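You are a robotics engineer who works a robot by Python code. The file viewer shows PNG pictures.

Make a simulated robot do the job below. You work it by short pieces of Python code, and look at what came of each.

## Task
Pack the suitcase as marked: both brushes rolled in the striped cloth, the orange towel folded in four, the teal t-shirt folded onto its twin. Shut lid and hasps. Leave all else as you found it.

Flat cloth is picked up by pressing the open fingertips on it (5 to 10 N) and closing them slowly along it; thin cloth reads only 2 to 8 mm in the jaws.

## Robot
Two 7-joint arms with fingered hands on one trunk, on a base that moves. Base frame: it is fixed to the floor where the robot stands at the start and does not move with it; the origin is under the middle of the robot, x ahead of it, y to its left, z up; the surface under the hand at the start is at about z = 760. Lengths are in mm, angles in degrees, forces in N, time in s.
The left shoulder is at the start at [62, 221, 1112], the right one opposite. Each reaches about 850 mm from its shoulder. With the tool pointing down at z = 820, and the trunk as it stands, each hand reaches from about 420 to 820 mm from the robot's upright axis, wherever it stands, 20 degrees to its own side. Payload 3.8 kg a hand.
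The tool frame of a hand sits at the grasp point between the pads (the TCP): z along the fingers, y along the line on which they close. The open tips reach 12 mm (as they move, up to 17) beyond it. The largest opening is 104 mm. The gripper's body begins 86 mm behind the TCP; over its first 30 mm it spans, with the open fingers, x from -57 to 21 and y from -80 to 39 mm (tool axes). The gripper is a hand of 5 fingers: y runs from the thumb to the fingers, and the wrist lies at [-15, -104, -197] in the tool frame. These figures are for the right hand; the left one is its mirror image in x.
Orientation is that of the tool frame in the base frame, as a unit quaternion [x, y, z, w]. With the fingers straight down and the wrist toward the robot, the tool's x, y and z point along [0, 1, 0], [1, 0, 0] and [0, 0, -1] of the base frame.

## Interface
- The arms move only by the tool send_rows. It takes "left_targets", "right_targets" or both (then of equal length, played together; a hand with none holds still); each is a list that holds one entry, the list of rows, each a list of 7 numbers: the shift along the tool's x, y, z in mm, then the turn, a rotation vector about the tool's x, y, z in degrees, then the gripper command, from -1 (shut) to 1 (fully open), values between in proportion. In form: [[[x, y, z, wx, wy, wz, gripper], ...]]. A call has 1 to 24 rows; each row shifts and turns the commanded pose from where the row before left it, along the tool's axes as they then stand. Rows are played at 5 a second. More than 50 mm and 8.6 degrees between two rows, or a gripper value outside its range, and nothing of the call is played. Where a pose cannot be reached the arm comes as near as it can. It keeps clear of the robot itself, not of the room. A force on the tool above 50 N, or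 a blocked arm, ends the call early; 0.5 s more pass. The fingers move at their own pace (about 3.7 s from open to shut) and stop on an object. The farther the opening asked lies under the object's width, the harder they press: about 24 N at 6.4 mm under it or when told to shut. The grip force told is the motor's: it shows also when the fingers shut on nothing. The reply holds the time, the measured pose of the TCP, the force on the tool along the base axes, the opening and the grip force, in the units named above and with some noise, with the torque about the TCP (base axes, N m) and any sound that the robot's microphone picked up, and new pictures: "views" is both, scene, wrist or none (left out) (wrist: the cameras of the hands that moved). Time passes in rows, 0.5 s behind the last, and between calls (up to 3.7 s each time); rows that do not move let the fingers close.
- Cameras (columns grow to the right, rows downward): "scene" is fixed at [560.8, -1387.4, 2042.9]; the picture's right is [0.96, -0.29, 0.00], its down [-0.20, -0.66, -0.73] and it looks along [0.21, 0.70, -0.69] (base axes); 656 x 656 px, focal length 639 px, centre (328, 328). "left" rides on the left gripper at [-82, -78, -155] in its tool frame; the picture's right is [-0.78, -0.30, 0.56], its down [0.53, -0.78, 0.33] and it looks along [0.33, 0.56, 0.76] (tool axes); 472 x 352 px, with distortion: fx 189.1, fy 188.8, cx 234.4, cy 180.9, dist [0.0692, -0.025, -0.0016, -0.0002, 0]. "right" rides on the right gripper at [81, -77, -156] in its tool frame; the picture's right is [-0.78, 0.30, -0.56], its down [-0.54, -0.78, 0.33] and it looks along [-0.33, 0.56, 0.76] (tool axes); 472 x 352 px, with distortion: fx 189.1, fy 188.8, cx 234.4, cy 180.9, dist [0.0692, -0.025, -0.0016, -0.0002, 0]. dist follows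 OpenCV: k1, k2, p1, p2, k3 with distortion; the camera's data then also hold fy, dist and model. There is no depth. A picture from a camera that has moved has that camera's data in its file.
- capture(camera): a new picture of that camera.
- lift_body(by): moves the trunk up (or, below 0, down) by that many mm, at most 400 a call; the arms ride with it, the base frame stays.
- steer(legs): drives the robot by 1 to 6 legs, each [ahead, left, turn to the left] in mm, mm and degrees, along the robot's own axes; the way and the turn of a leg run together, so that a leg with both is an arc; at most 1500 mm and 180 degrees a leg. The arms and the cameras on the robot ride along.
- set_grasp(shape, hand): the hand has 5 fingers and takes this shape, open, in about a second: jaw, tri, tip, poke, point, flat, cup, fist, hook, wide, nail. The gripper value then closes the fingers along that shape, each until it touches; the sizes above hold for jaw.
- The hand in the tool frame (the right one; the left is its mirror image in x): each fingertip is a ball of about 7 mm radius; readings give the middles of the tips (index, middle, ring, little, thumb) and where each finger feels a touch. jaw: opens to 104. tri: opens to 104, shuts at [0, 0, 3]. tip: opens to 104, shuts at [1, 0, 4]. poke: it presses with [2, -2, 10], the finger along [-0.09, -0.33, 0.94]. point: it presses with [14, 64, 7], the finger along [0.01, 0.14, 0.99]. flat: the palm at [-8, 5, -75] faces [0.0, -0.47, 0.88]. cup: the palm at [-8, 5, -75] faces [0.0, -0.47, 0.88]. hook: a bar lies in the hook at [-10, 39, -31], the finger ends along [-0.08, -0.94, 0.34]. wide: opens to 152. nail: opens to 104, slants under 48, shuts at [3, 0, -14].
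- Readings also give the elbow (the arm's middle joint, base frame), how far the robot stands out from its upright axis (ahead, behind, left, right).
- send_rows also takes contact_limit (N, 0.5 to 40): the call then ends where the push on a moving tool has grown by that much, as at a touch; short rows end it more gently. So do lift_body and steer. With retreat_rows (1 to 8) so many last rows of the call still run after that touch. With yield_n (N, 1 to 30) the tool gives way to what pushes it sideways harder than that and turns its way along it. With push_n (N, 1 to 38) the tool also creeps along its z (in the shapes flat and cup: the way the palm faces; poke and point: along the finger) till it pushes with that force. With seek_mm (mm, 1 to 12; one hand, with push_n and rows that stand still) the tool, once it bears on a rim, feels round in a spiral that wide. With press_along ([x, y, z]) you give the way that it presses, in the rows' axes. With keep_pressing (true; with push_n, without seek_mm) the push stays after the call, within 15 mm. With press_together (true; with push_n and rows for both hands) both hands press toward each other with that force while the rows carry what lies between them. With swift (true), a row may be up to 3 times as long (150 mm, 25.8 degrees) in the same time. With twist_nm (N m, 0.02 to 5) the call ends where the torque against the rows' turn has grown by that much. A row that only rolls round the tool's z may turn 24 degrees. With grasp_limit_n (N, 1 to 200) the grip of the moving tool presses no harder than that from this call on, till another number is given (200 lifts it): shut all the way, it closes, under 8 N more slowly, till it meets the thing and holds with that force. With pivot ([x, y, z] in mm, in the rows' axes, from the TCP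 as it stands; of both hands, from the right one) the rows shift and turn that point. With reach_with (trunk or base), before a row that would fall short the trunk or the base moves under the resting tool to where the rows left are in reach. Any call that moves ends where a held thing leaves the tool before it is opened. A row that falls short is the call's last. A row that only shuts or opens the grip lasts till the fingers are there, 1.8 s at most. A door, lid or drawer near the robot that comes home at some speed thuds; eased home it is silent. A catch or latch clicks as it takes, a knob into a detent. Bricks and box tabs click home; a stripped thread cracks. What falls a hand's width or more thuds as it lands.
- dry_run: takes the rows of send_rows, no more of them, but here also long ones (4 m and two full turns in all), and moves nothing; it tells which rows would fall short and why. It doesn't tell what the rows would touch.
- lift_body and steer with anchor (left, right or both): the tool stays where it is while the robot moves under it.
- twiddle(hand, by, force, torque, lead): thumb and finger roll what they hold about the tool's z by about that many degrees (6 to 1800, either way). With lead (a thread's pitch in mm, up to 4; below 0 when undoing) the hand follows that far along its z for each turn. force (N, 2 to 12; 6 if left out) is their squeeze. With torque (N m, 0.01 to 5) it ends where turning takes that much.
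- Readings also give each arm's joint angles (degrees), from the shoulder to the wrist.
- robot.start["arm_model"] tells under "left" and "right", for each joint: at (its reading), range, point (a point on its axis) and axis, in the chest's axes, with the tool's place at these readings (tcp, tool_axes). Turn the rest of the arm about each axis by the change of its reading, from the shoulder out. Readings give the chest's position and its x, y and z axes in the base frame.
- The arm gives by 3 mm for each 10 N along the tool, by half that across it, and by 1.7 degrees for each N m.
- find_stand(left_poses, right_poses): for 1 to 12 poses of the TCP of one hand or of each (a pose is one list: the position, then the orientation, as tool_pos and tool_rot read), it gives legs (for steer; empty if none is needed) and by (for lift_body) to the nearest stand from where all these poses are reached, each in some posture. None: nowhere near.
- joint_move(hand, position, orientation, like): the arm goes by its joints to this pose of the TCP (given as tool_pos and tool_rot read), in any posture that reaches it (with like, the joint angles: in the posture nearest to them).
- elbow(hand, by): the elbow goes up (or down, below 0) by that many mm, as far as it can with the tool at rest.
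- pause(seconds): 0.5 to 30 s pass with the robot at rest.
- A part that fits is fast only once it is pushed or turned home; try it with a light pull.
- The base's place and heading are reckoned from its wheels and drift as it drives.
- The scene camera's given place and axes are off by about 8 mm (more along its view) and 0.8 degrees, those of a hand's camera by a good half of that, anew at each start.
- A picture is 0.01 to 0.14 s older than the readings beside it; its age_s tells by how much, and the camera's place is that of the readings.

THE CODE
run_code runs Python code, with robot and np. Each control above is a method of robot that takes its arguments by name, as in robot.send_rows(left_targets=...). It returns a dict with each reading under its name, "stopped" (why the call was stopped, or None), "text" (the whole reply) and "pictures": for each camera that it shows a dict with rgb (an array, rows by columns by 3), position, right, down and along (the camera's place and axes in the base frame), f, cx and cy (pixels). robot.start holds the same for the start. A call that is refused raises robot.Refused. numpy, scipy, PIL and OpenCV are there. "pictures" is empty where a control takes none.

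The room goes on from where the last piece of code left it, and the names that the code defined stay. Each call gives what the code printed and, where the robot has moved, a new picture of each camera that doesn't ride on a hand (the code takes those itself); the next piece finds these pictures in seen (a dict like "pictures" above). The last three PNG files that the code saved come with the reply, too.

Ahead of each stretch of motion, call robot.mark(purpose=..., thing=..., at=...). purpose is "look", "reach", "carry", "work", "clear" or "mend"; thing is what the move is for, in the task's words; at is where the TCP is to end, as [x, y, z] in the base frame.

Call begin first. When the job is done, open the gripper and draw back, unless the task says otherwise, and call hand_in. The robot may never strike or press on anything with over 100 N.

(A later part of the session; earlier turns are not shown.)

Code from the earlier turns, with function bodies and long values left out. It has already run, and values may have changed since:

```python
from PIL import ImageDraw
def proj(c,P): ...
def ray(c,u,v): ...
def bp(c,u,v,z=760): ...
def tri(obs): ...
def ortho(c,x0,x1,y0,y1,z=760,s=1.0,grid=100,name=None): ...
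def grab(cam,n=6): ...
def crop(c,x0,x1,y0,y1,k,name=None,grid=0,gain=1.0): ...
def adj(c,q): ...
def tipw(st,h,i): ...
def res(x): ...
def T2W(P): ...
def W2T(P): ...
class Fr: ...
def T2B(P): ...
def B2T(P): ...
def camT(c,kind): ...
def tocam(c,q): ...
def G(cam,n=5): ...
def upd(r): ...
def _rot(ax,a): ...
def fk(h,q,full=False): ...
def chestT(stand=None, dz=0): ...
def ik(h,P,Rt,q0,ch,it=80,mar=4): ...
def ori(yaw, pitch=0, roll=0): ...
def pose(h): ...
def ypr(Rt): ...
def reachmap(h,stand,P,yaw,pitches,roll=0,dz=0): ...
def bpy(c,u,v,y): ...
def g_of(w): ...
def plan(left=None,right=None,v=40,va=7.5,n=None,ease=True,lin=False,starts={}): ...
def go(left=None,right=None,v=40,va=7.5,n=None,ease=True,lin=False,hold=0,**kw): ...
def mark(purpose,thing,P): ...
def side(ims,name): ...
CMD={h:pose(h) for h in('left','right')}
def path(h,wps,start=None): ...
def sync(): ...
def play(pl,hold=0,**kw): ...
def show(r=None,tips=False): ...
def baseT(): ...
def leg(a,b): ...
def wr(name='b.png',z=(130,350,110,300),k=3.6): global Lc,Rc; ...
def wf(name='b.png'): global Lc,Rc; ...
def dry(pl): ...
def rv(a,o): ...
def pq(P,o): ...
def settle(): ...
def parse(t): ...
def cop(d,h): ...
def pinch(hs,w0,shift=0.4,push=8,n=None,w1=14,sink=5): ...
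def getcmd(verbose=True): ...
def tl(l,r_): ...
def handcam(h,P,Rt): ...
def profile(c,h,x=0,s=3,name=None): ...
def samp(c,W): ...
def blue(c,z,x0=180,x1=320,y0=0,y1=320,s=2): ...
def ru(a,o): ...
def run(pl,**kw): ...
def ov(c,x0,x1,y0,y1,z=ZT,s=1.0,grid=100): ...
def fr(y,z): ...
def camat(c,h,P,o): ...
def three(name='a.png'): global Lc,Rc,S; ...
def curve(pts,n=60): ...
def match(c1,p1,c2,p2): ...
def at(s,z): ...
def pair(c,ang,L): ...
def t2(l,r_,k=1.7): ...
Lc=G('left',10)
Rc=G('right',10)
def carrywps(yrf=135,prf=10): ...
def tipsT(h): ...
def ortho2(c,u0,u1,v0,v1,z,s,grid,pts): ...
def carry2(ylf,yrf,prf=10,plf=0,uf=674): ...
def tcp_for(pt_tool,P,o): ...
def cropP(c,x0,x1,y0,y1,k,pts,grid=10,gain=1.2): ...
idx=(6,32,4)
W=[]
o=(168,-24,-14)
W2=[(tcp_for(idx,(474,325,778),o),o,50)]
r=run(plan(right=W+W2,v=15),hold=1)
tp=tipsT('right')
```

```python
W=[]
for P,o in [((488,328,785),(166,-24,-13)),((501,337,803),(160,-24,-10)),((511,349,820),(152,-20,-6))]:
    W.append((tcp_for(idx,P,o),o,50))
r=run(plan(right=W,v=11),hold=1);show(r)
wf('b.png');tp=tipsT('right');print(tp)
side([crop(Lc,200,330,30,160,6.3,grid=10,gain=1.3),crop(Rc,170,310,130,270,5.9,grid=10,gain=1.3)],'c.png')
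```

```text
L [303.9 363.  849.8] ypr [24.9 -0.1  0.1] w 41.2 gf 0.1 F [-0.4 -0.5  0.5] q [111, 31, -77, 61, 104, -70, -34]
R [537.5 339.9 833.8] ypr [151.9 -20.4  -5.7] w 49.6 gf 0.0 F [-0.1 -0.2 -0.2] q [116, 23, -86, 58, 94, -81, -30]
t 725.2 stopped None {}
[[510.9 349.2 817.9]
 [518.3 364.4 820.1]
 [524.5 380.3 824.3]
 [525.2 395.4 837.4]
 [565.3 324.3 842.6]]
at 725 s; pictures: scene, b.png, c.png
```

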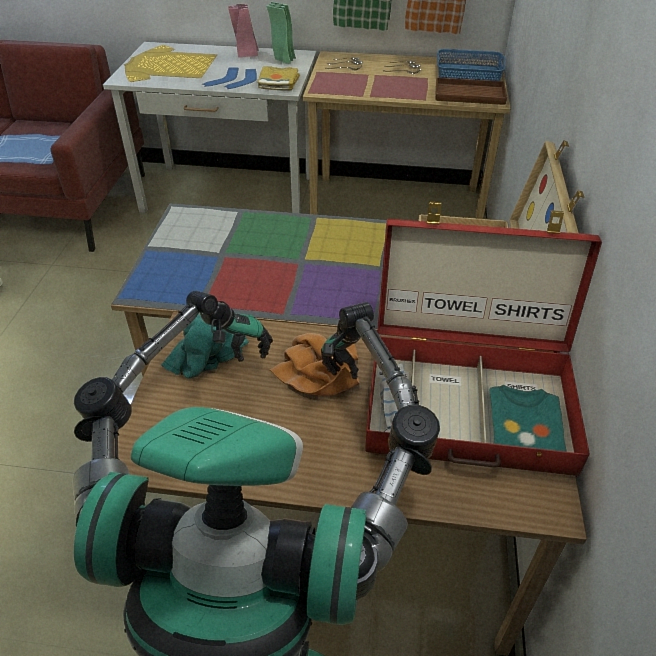

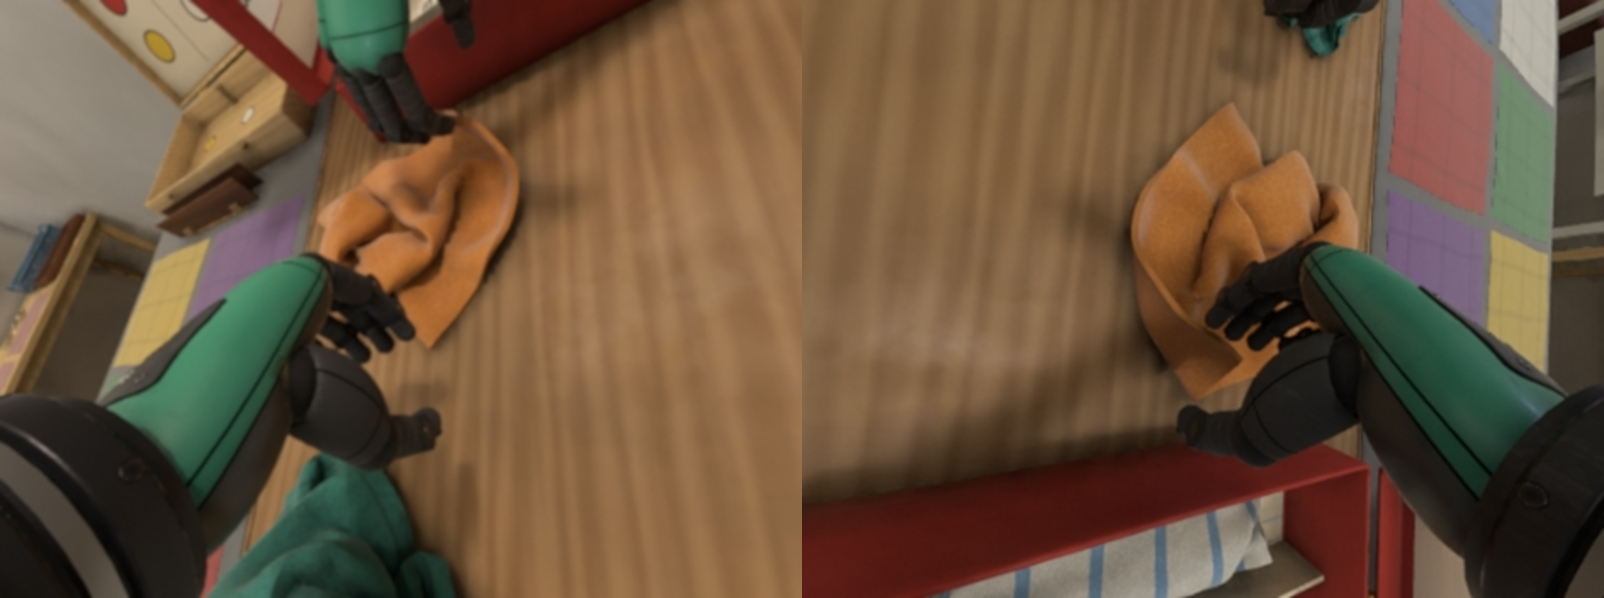

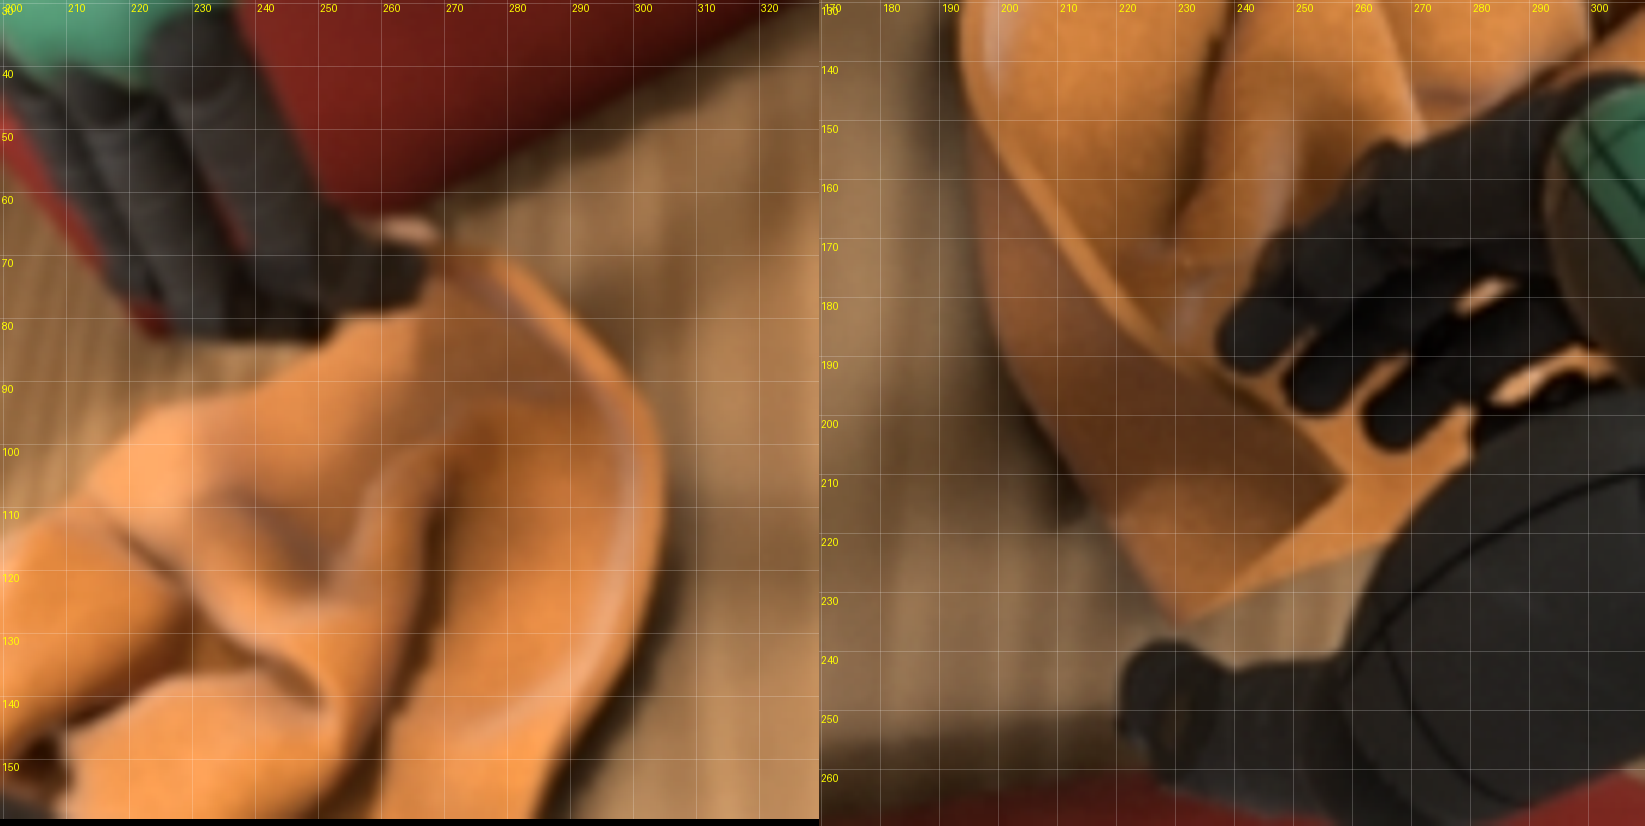

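```python
S=G('scene');im=cropP(S,310,380,345,410,13,tp,grid=5,gain=1.3);d=ImageDraw.Draw(im)
for z in (780,790,800,810,820,830):
    p=bp(Rc,259-5.5,211-2.5,z);q=proj(S,p);q2=proj(Lc,p);print(z,p,q,q2-[4,8])
    x=(q[0]-310+.5)*13;y=(q[1]-345+.5)*13;d.ellipse([x-3,y-3,x+3,y+3],outline=(255,0,255));d.text((x+5,y),str(z))
im.save('a.png')
```

```text
780 [542.9 401.7 780. ] [345.2 371.9] [243.5  87.1]
790 [541.4 394.4 790. ] [344.4 371.3] [244.2  82.2]
800 [539.9 387.1 800. ] [343.6 370.7] [245.   76.8]
810 [538.4 379.7 810. ] [342.8 370.1] [245.8  71.1]
820 [536.9 372.4 820. ] [342.  369.4] [246.7  64.8]
830 [535.4 365.1 830. ] [341.2 368.8] [247.7  57.9]
at 725 s; pictures: a.png
```

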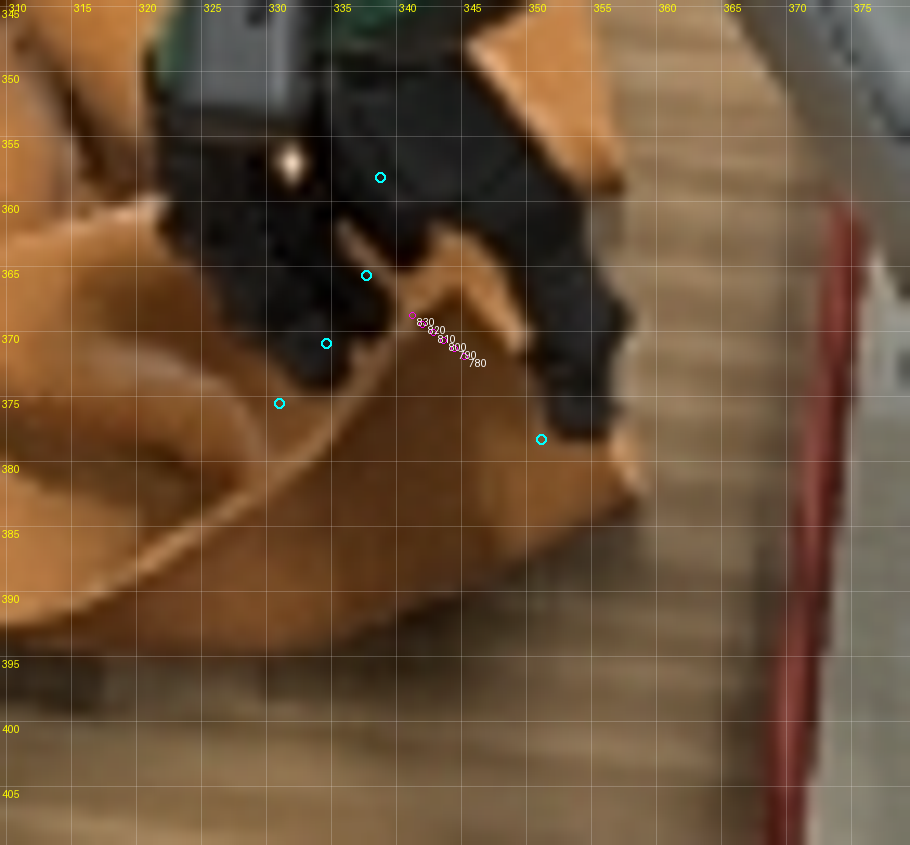

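```python
r=run(plan(right=[((541,358,826),(142,-19,-4),44),((545,365,802),(136,-18,-2),36)],v=12),hold=1);show(r)
wf('b.png');tp=tipsT('right');print(tp)
S=G('scene')
side([cropP(S,310,380,345,415,12,tp,grid=5,gain=1.3),crop(Rc,190,300,150,260,7.6,grid=10,gain=1.4)],'c.png')
```

```text
L [304.  363.1 849.9] ypr [24.9 -0.1  0.1] w 41.2 gf 0.1 F [-0.4 -0.3  0.5] q [111, 31, -77, 61, 104, -70, -34]
R [544.9 365.8 800.2] ypr [135.8 -18.1  -1.9] w 33.8 gf 0.1 F [-0.1 -0.   0.2] q [113, 19, -86, 47, 93, -77, -21]
t 726.7 stopped None {}
[[525.4 376.7 788.5]
 [535.5 390.8 788.5]
 [548.3 401.6 792.5]
 [554.4 416.2 804.9]
 [561.7 348.3 805.2]]
at 727 s; pictures: scene, b.png, c.png
```

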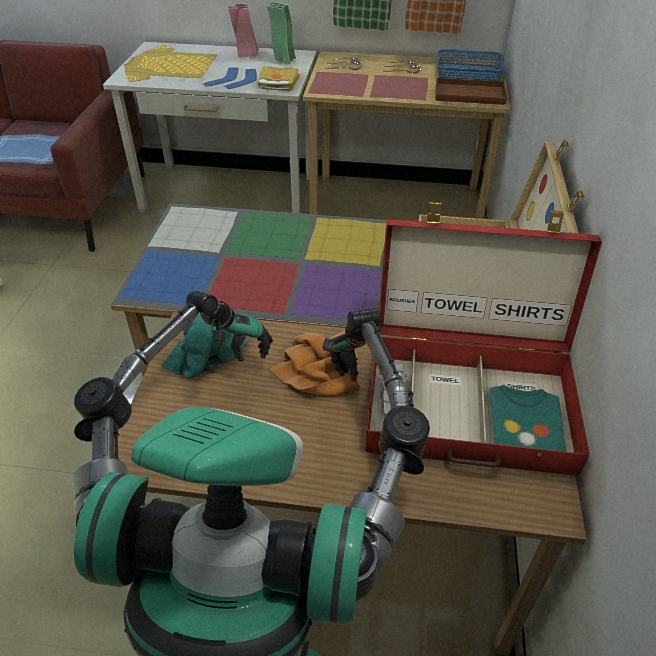

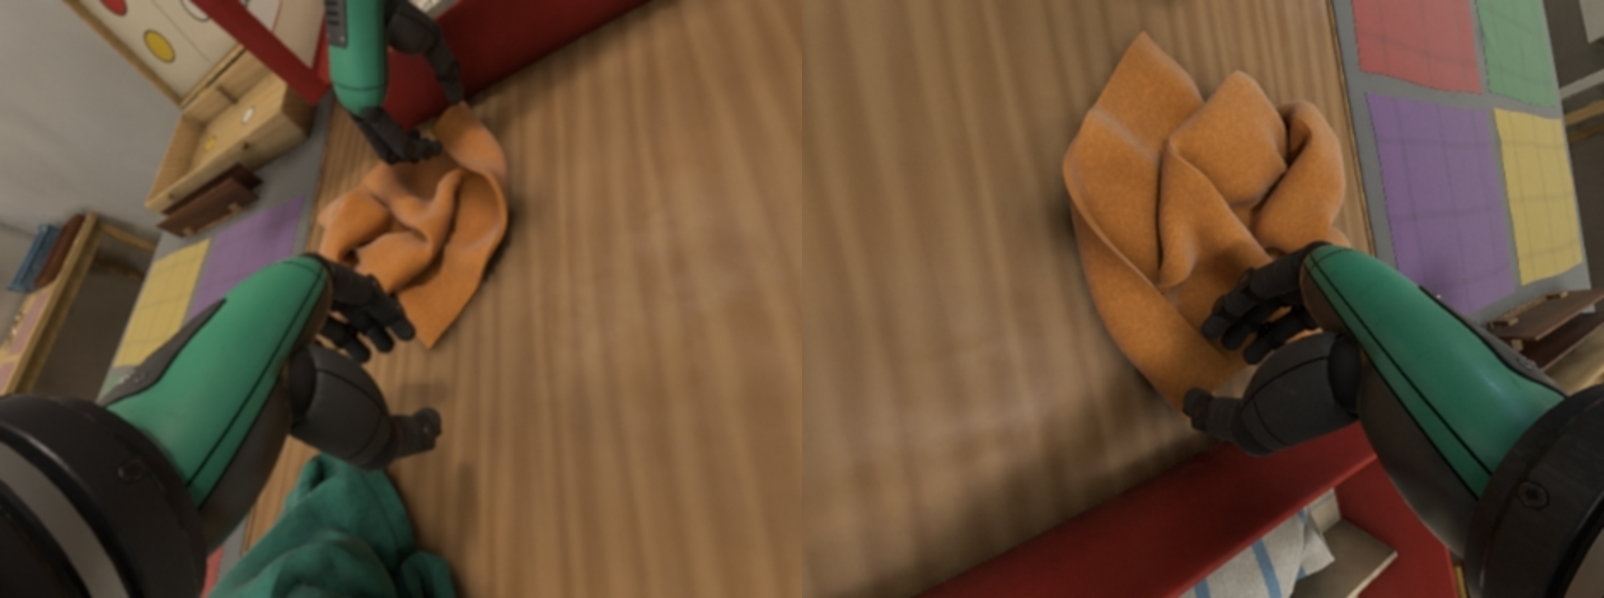

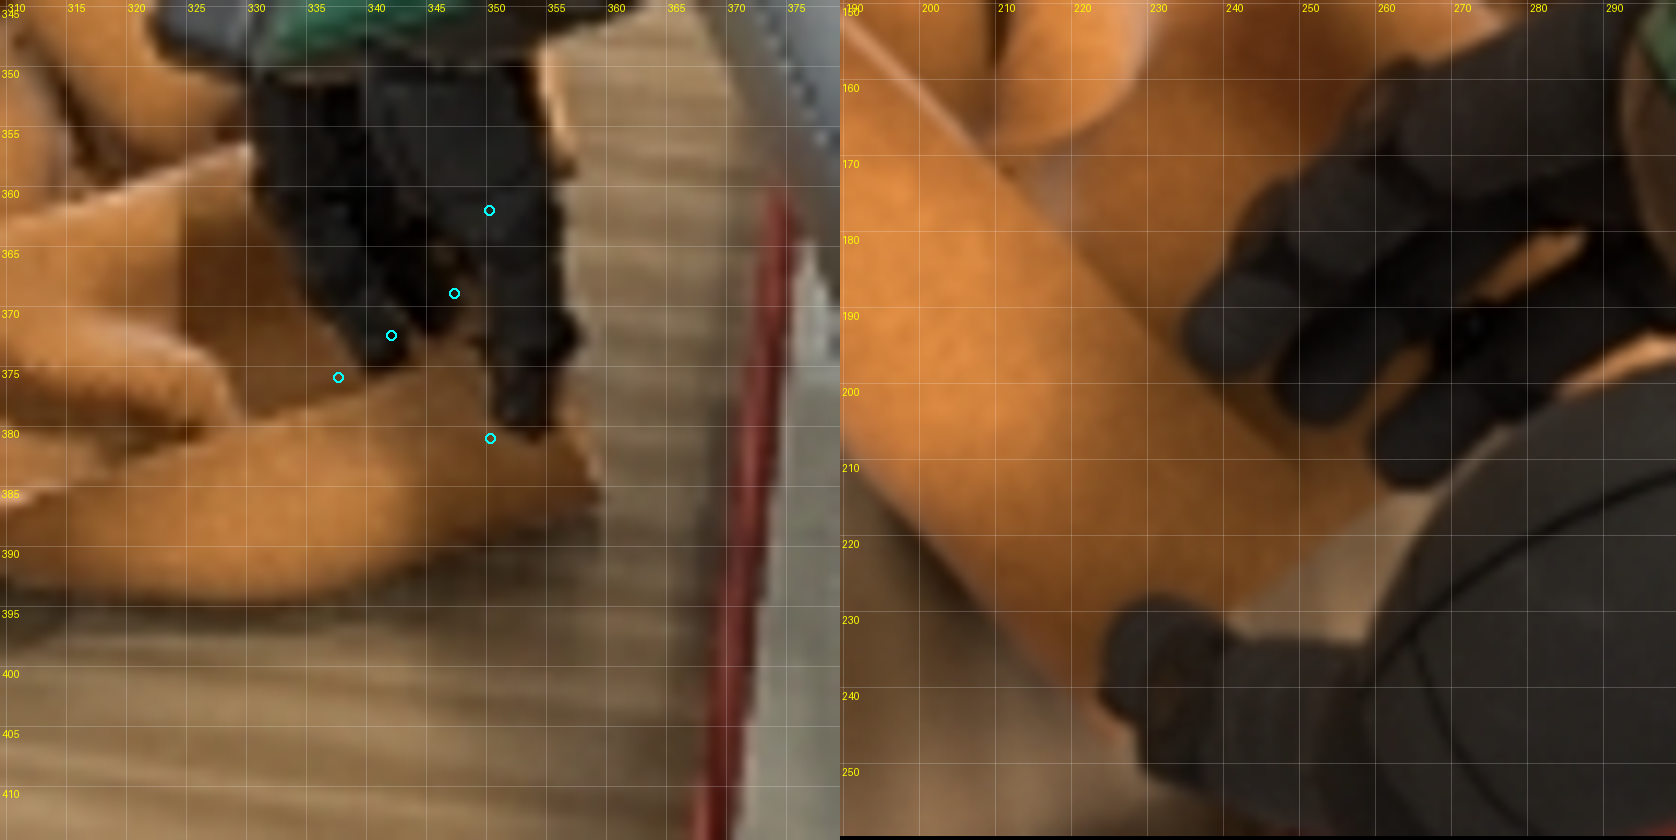

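```python
im=cropP(Lc,225,315,45,135,9.5,[],grid=10,gain=1.5);d=ImageDraw.Draw(im)
for z in (770,780,790,800):
    p=bp(Rc,251-5.5,211-2.5,z);q2=proj(Lc,p)-[4,8];print(z,p,q2)
    x=(q2[0]-225+.5)*9.5;y=(q2[1]-45+.5)*9.5;d.ellipse([x-3,y-3,x+3,y+3],outline=(0,255,255));d.text((x+5,y),str(z))
side([im,ortho(Rc,440,620,270,450,z=778,s=4.75,grid=20)],'c.png')
```

```text
770 [552.8 394.8 770. ] [249.7  85.1]
780 [550.4 389.2 780. ] [249.7  81. ]
790 [547.9 383.6 790. ] [249.8  76.6]
800 [545.4 378.  800. ] [249.9  71.9]
at 727 s; pictures: c.png
```

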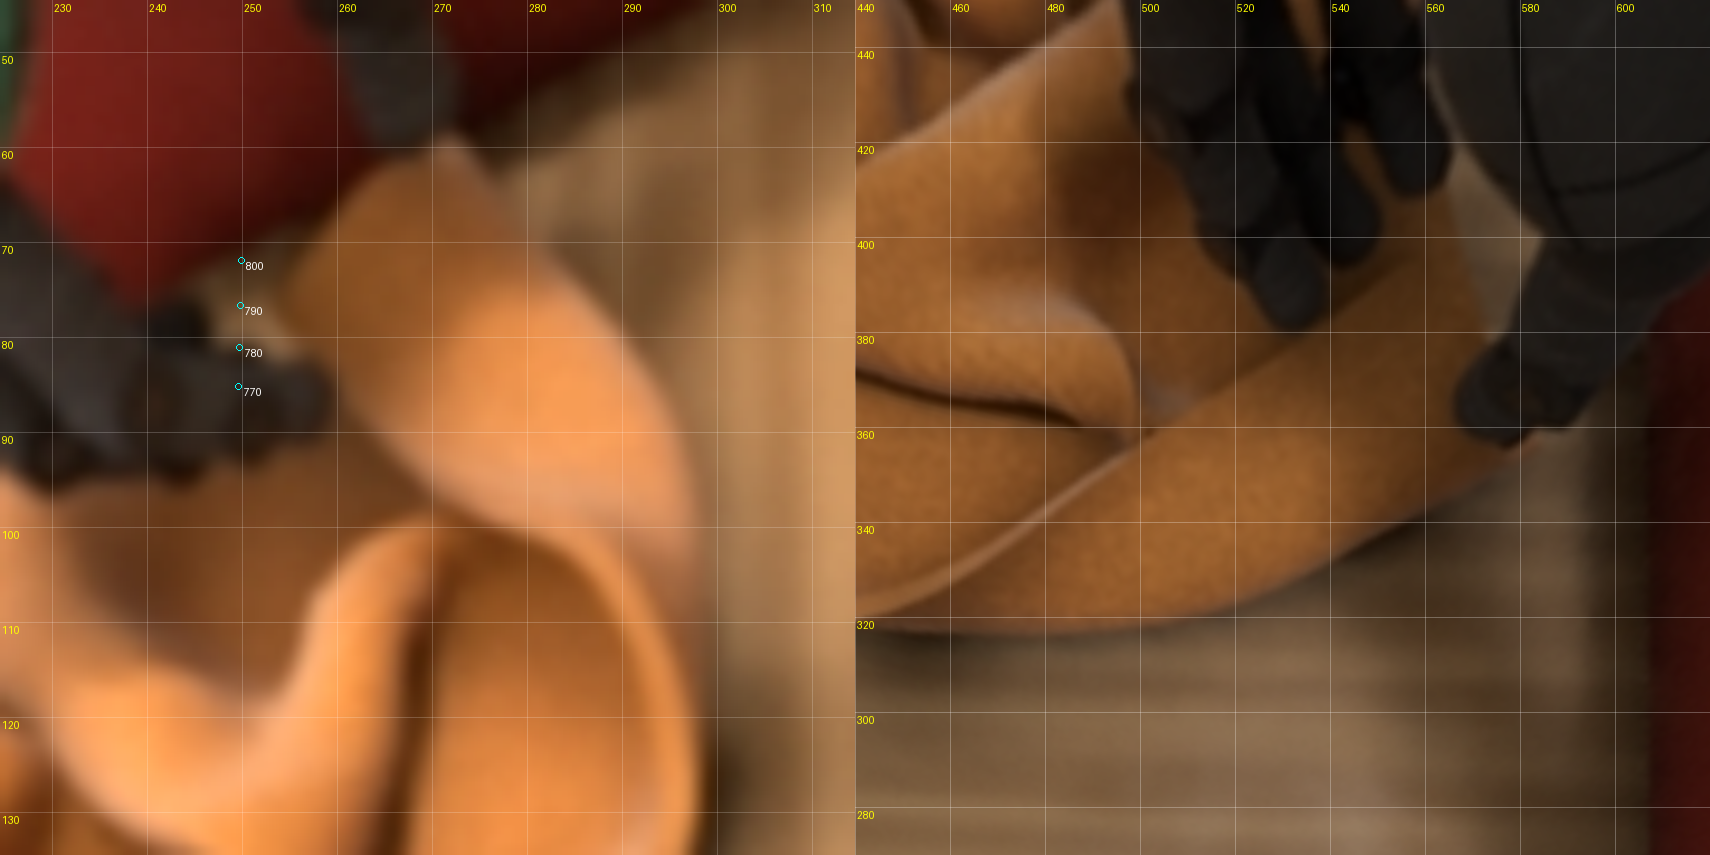

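```python
o=(125,-13,0)
Pa=tcp_for((0,31,4),(525,389,786),o);Pb=tcp_for((0,32,4),(527,387,775),o);print(Pa,Pb)
mark('reach','orange towel (right corner)',Pb)
r=run(plan(right=[(Pa,o,48),(Pb,o,50)],n=4,ease=False),hold=1,contact_limit=4);show(r)
wf('b.png');R1=Rc
ey=ori(*o).apply([0,1,0])
r=go(right=[(Pb-ey*13+[0,0,-3],o,24)],n=6,ease=False,hold=1);show(r)
wf('b.png');tp=tipsT('right');print(tp)
side([crop(R1,190,300,150,260,5.5,grid=10,gain=1.4),crop(Rc,190,300,150,260,5.5,grid=10,gain=1.4),crop(Lc,225,335,35,145,5.5,grid=10,gain=1.4)],'c.png')
```

```text
[541.8 365.  796.9] [544.4 362.2 786.1]
L [303.9 363.  849.9] ypr [24.9 -0.1  0.1] w 41.2 gf 0.1 F [-0.6 -0.5  0.3] q [110, 31, -77, 61, 104, -70, -35]
R [544.1 362.9 784.7] ypr [124.9 -13.3  -0.4] w 47.7 gf 0.0 F [-0.2 -0.1  0.2] q [111, 26, -87, 59, 90, -69, -5]
t 728.5 stopped None {}
L [304.  363.1 849.9] ypr [24.9 -0.1  0.1] w 41.2 gf 0.1 F [-0.5 -0.6  0.5] q [110, 31, -77, 61, 104, -70, -35]
R [551.3 352.4 784.7] ypr [124.9 -13.3  -0.4] w 18.6 gf 3.6 F [-0.2 -0.3 -0.2] q [111, 29, -87, 63, 90, -69, -3]
t 730.3 stopped None {}
[[539.3 359.6 779.5]
 [551.1 371.9 777.8]
 [566.4 380.2 781.6]
 [575.7 391.5 792.4]
 [554.8 346.2 786.6]]
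at 731 s; pictures: scene, b.png, c.png
```

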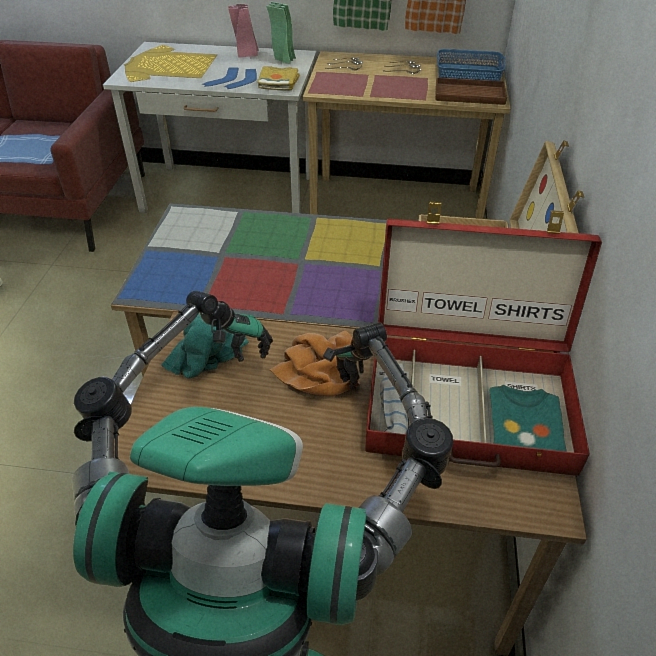

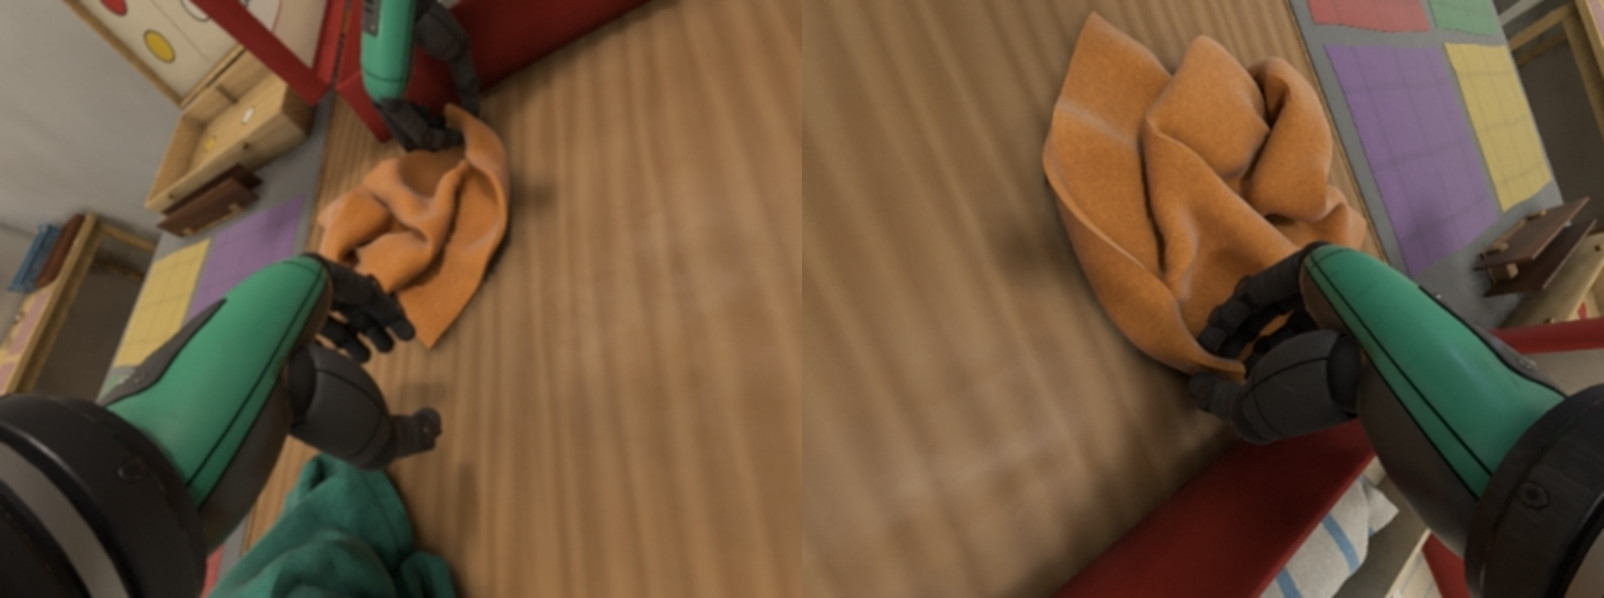

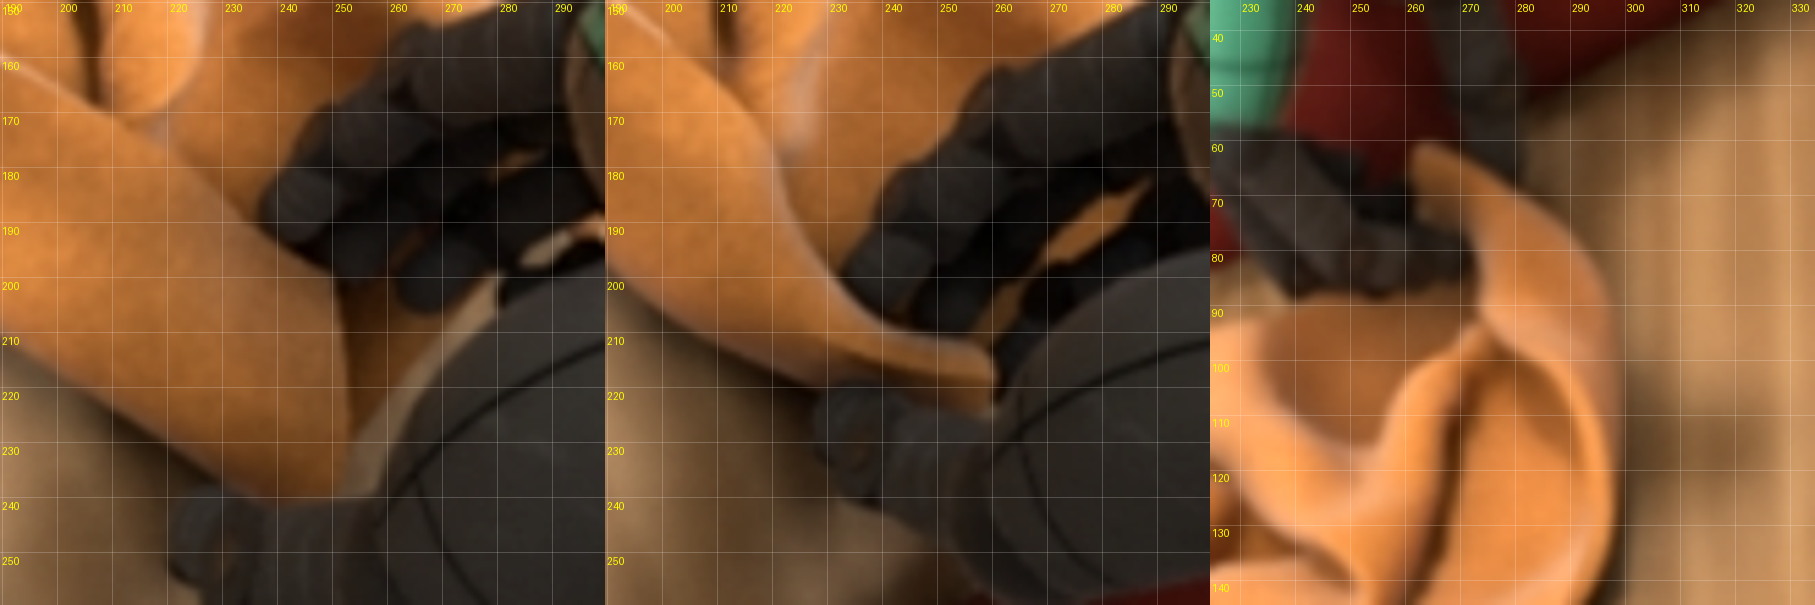

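```python
A=bp(Lc,253,204,767);print(A)
mark('reach','orange towel (two corners)',(362,392,780))
Pr=CMD['right'][0]
r=go(right=[(Pr+[0,0,-1],None,0),(None,None,0)],left=[((345,378,825),(40,0),40),((358,388,795),(45,0),38)],v=22,hold=2);show(r)
wf('b.png')
ortho2(Lc,300,440,320,460,767,6,10,tipsT('left')).save('c.png')
```

```text
[341.7 390.8 767. ]
L [356.3 388.8 794.6] ypr [45.  -0.3 -0.1] w 37.5 gf 0.0 F [-0.3 -0.5  0.5] q [108, 24, -83, 62, 89, -57, -7]
R [551.2 352.4 783.6] ypr [124.9 -13.2  -0.4] w 0.0 gf 23.6 F [-0.2  0.   0.3] q [111, 29, -87, 63, 90, -69, -3]
t 732.8 stopped None {'left_mean force': [-0.44, -0.21, 0.38], 'right_mean force': [-0.04, 0.17, 0.1]}
at 733 s; pictures: scene, b.png, c.png
```

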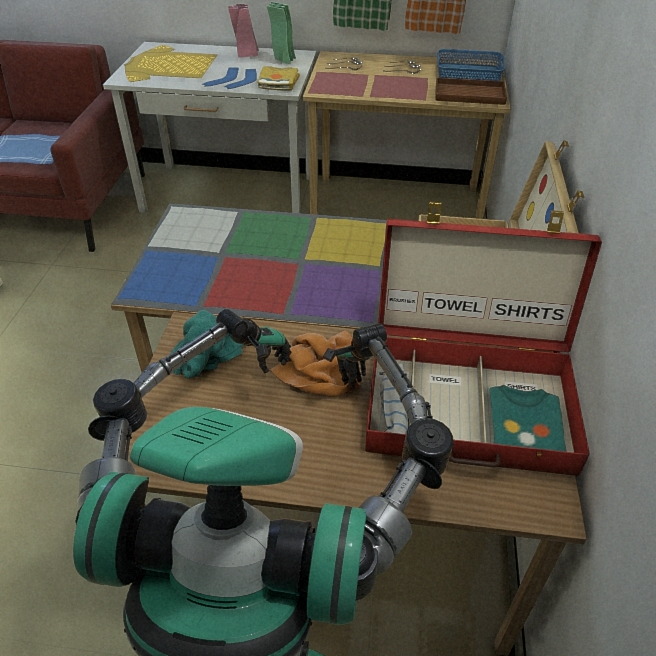

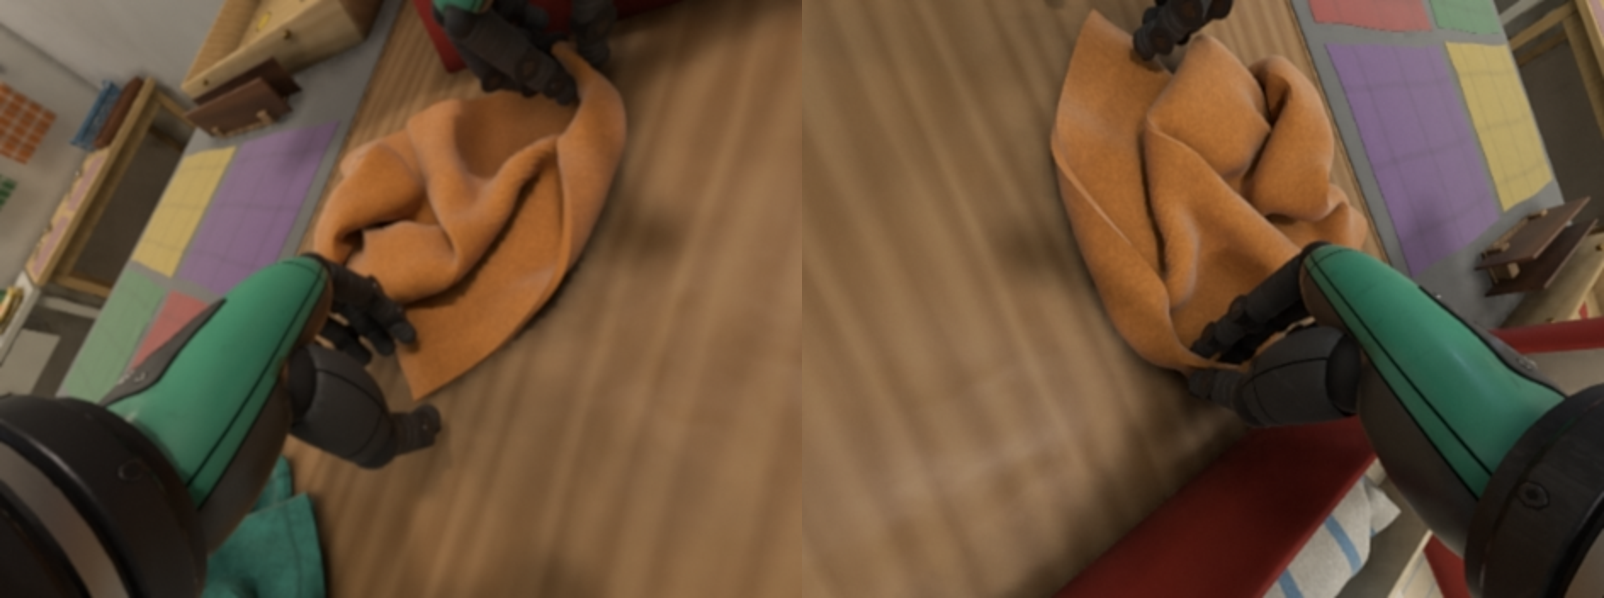

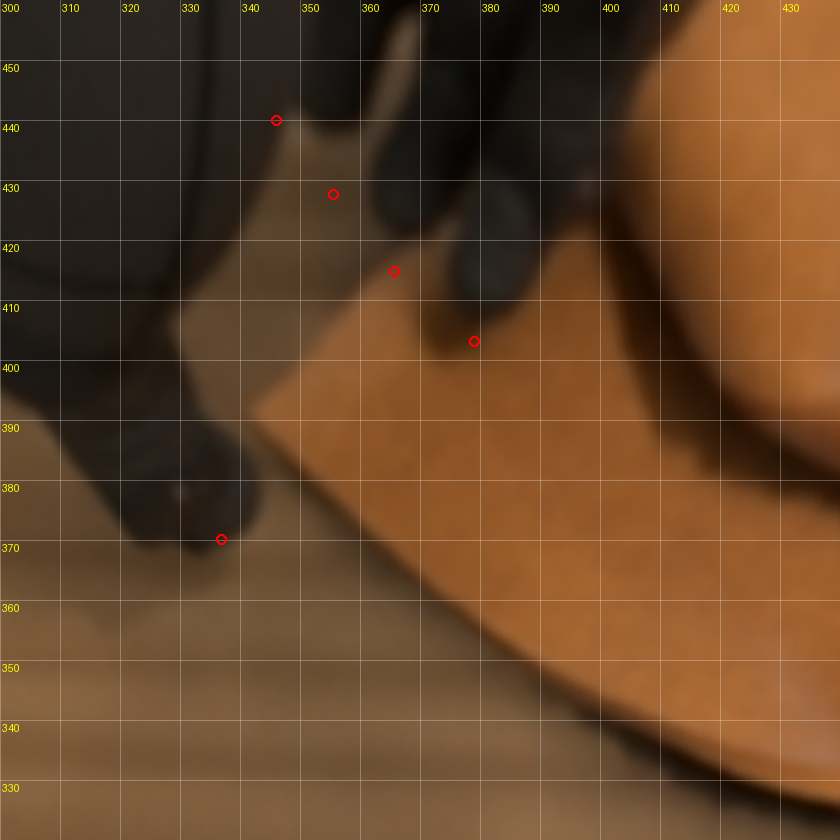

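```python
r=go(left=[((363,397,780),(46,0),32)],n=3,ease=False)
r=pinch(['left'],32,shift=0.0,push=7,w1=14,sink=3)
wf('b.png')
```

```text
z at press {'left': np.float64(778.3)} {'left': (array([-0. , -2.2, -7.2]), array([-0.4, 27.1]))} closing: None [(12.7, 777.3, 9.2)]
L [361.1 398.2 778.2] ypr [46.1  0.3  0.2] w 5.0 gf 24.5 F [-1.2  2.  11.2] q [108, 22, -86, 58, 90, -54, -7]
R [551.3 351.5 784.5] ypr [124.9 -13.2  -0.4] w 0.0 gf 23.5 F [0.1 0.3 0.2] q [111, 30, -87, 64, 90, -69, -3]
t 738.2 stopped None {'left_mean force': [0.76, 0.31, 10.11], 'right_mean force': [0.02, 0.11, 0.01]}
at 738 s; pictures: scene, b.png
```

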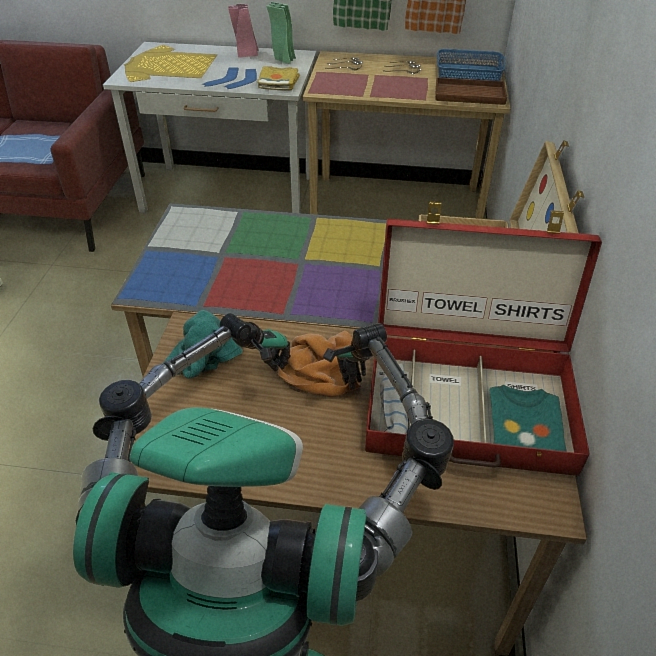

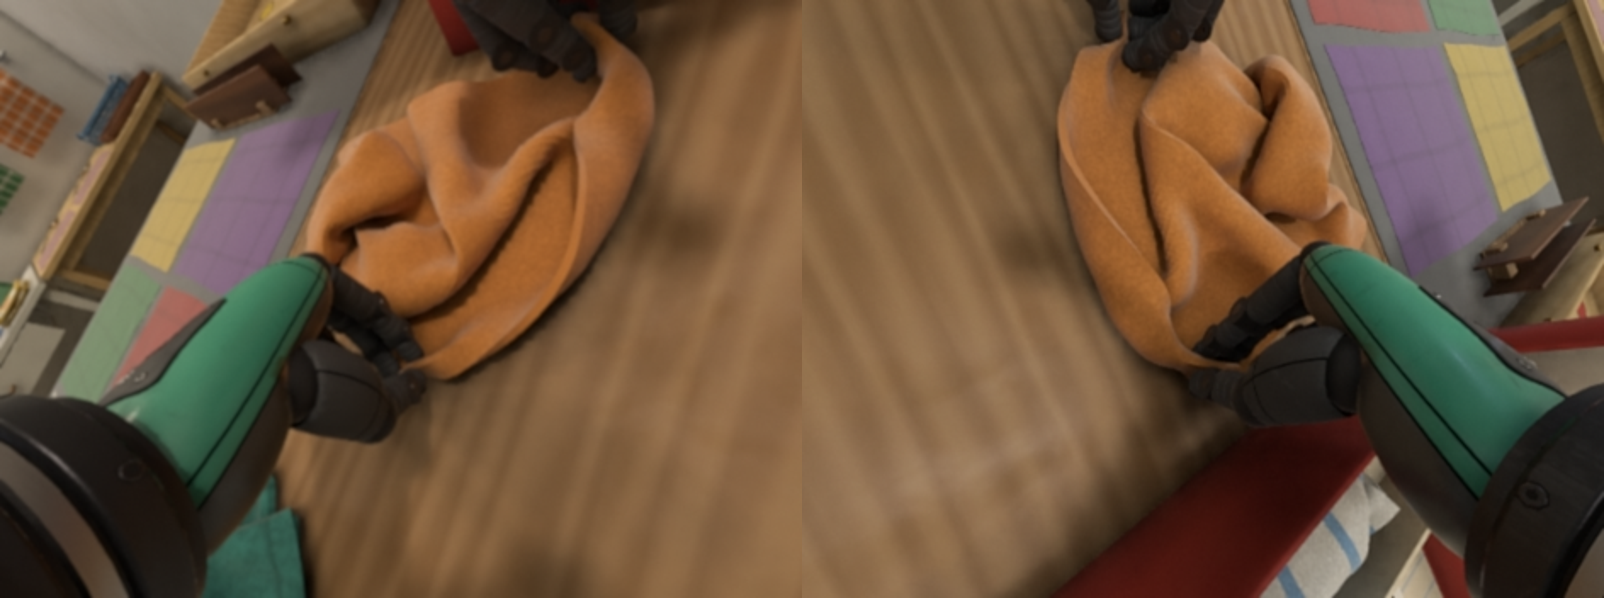

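```python
mark('work','orange towel (lift and spread)',(545,330,900))
r=run(plan(left=[((356,392,805),(48,0),0),((325,335,905),(65,8),0)],right=[((551,350,808),(124,-10),0),((547,330,905),(112,8),0)],v=24),hold=1);show(r)
wf('b.png')
```

```text
L [325.7 335.1 904.8] ypr [64.9  7.5  0.1] w 1.9 gf 24.3 F [-0.2 -0.7  0.2] q [121, 41, -87, 93, 75, -62, 34]
R [546.4 330.9 904.2] ypr [112.1   7.6  -0.1] w 0.0 gf 24.2 F [-0.5 -0.1 -0.5] q [120, 46, -85, 92, 79, -60, 26]
t 740.5 stopped None {}
at 741 s; pictures: scene, b.png
```

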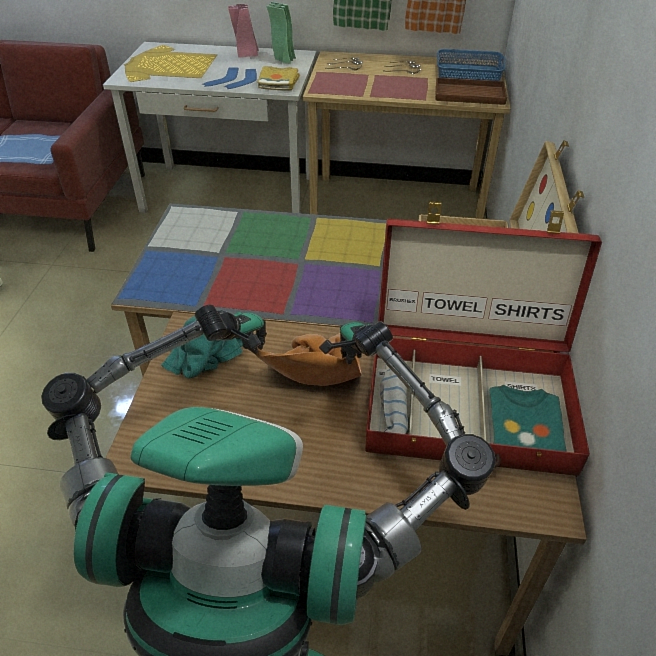

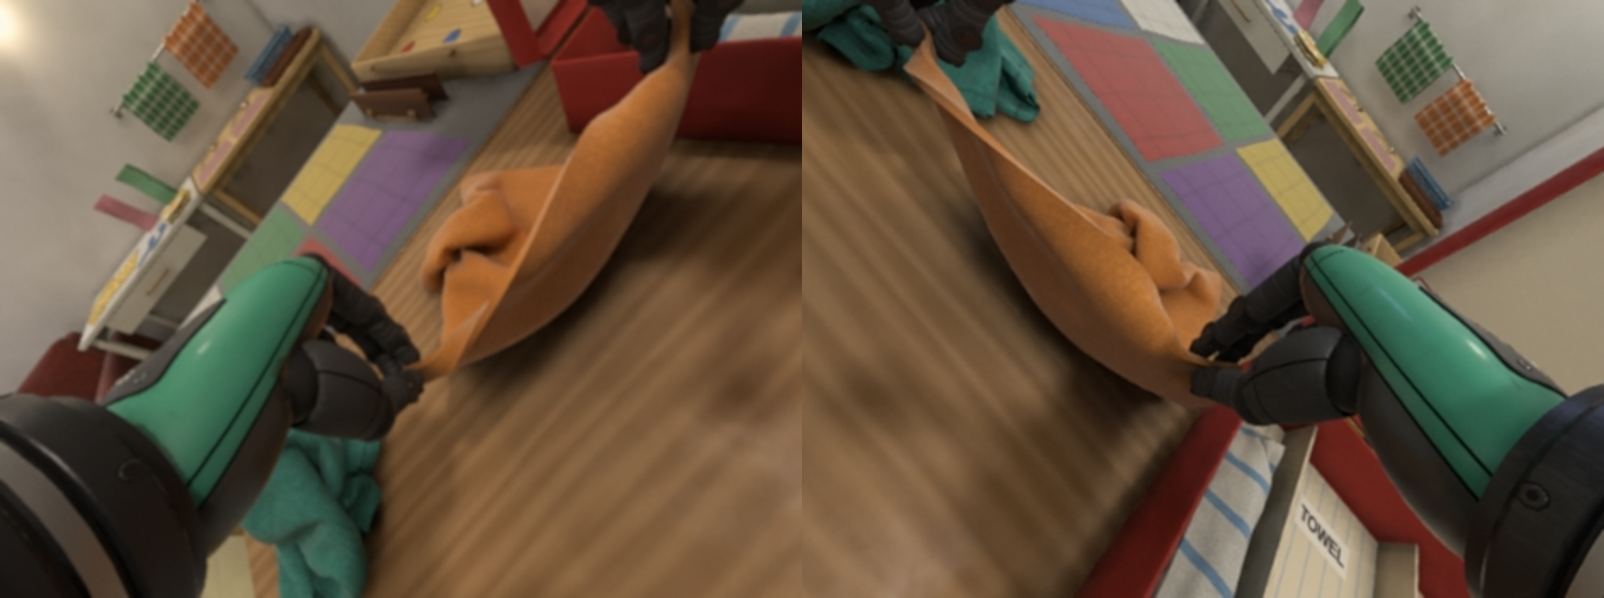

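```python
mark('work','orange towel (lift and spread)',(548,250,1140))
pl=plan(left=[((315,305,1010),(70,18),0),((312,250,1140),(70,32),0)],right=[((548,305,1010),(110,18),0),((548,250,1140),(110,32),0)],v=35)
print(dry(pl))
r=run(pl,hold=2);show(r)
```

```text
every row is in reach
!! off by left [2.2 2.  0.4]
!! off by right [-1.8  1.8 -1. ]
L [ 314.2  252.  1140.4] ypr [70.1 31.3  0.2] w 1.6 gf 23.6 F [-0.  -1.1  0.4] q [139, 50, -74, 108, 72, -70, 47]
R [ 546.2  251.8 1139. ] ypr [109.9  31.4  -0.3] w 0.0 gf 24.0 F [-1.2 -0.2 -0.7] q [135, 56, -71, 106, 78, -65, 36]
t 743.2 stopped None {'left_mean force': [-0.53, -0.95, 0.58], 'right_mean force': [-1.23, -0.05, -0.47]}
at 743 s; pictures: scene
```

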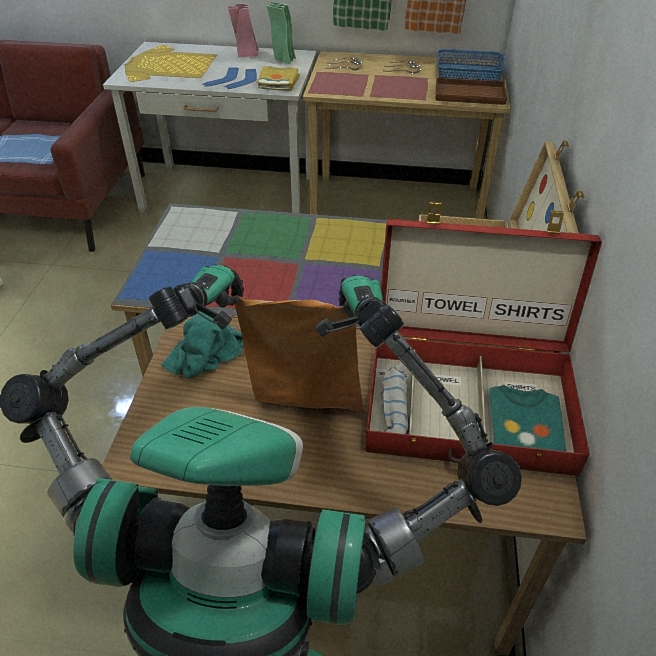

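```python
wf('b.png');S=G('scene');crop(S,220,400,230,430,5,'a.png',grid=20,gain=1.2)
```

```text
at 745 s; pictures: b.png, a.png
```

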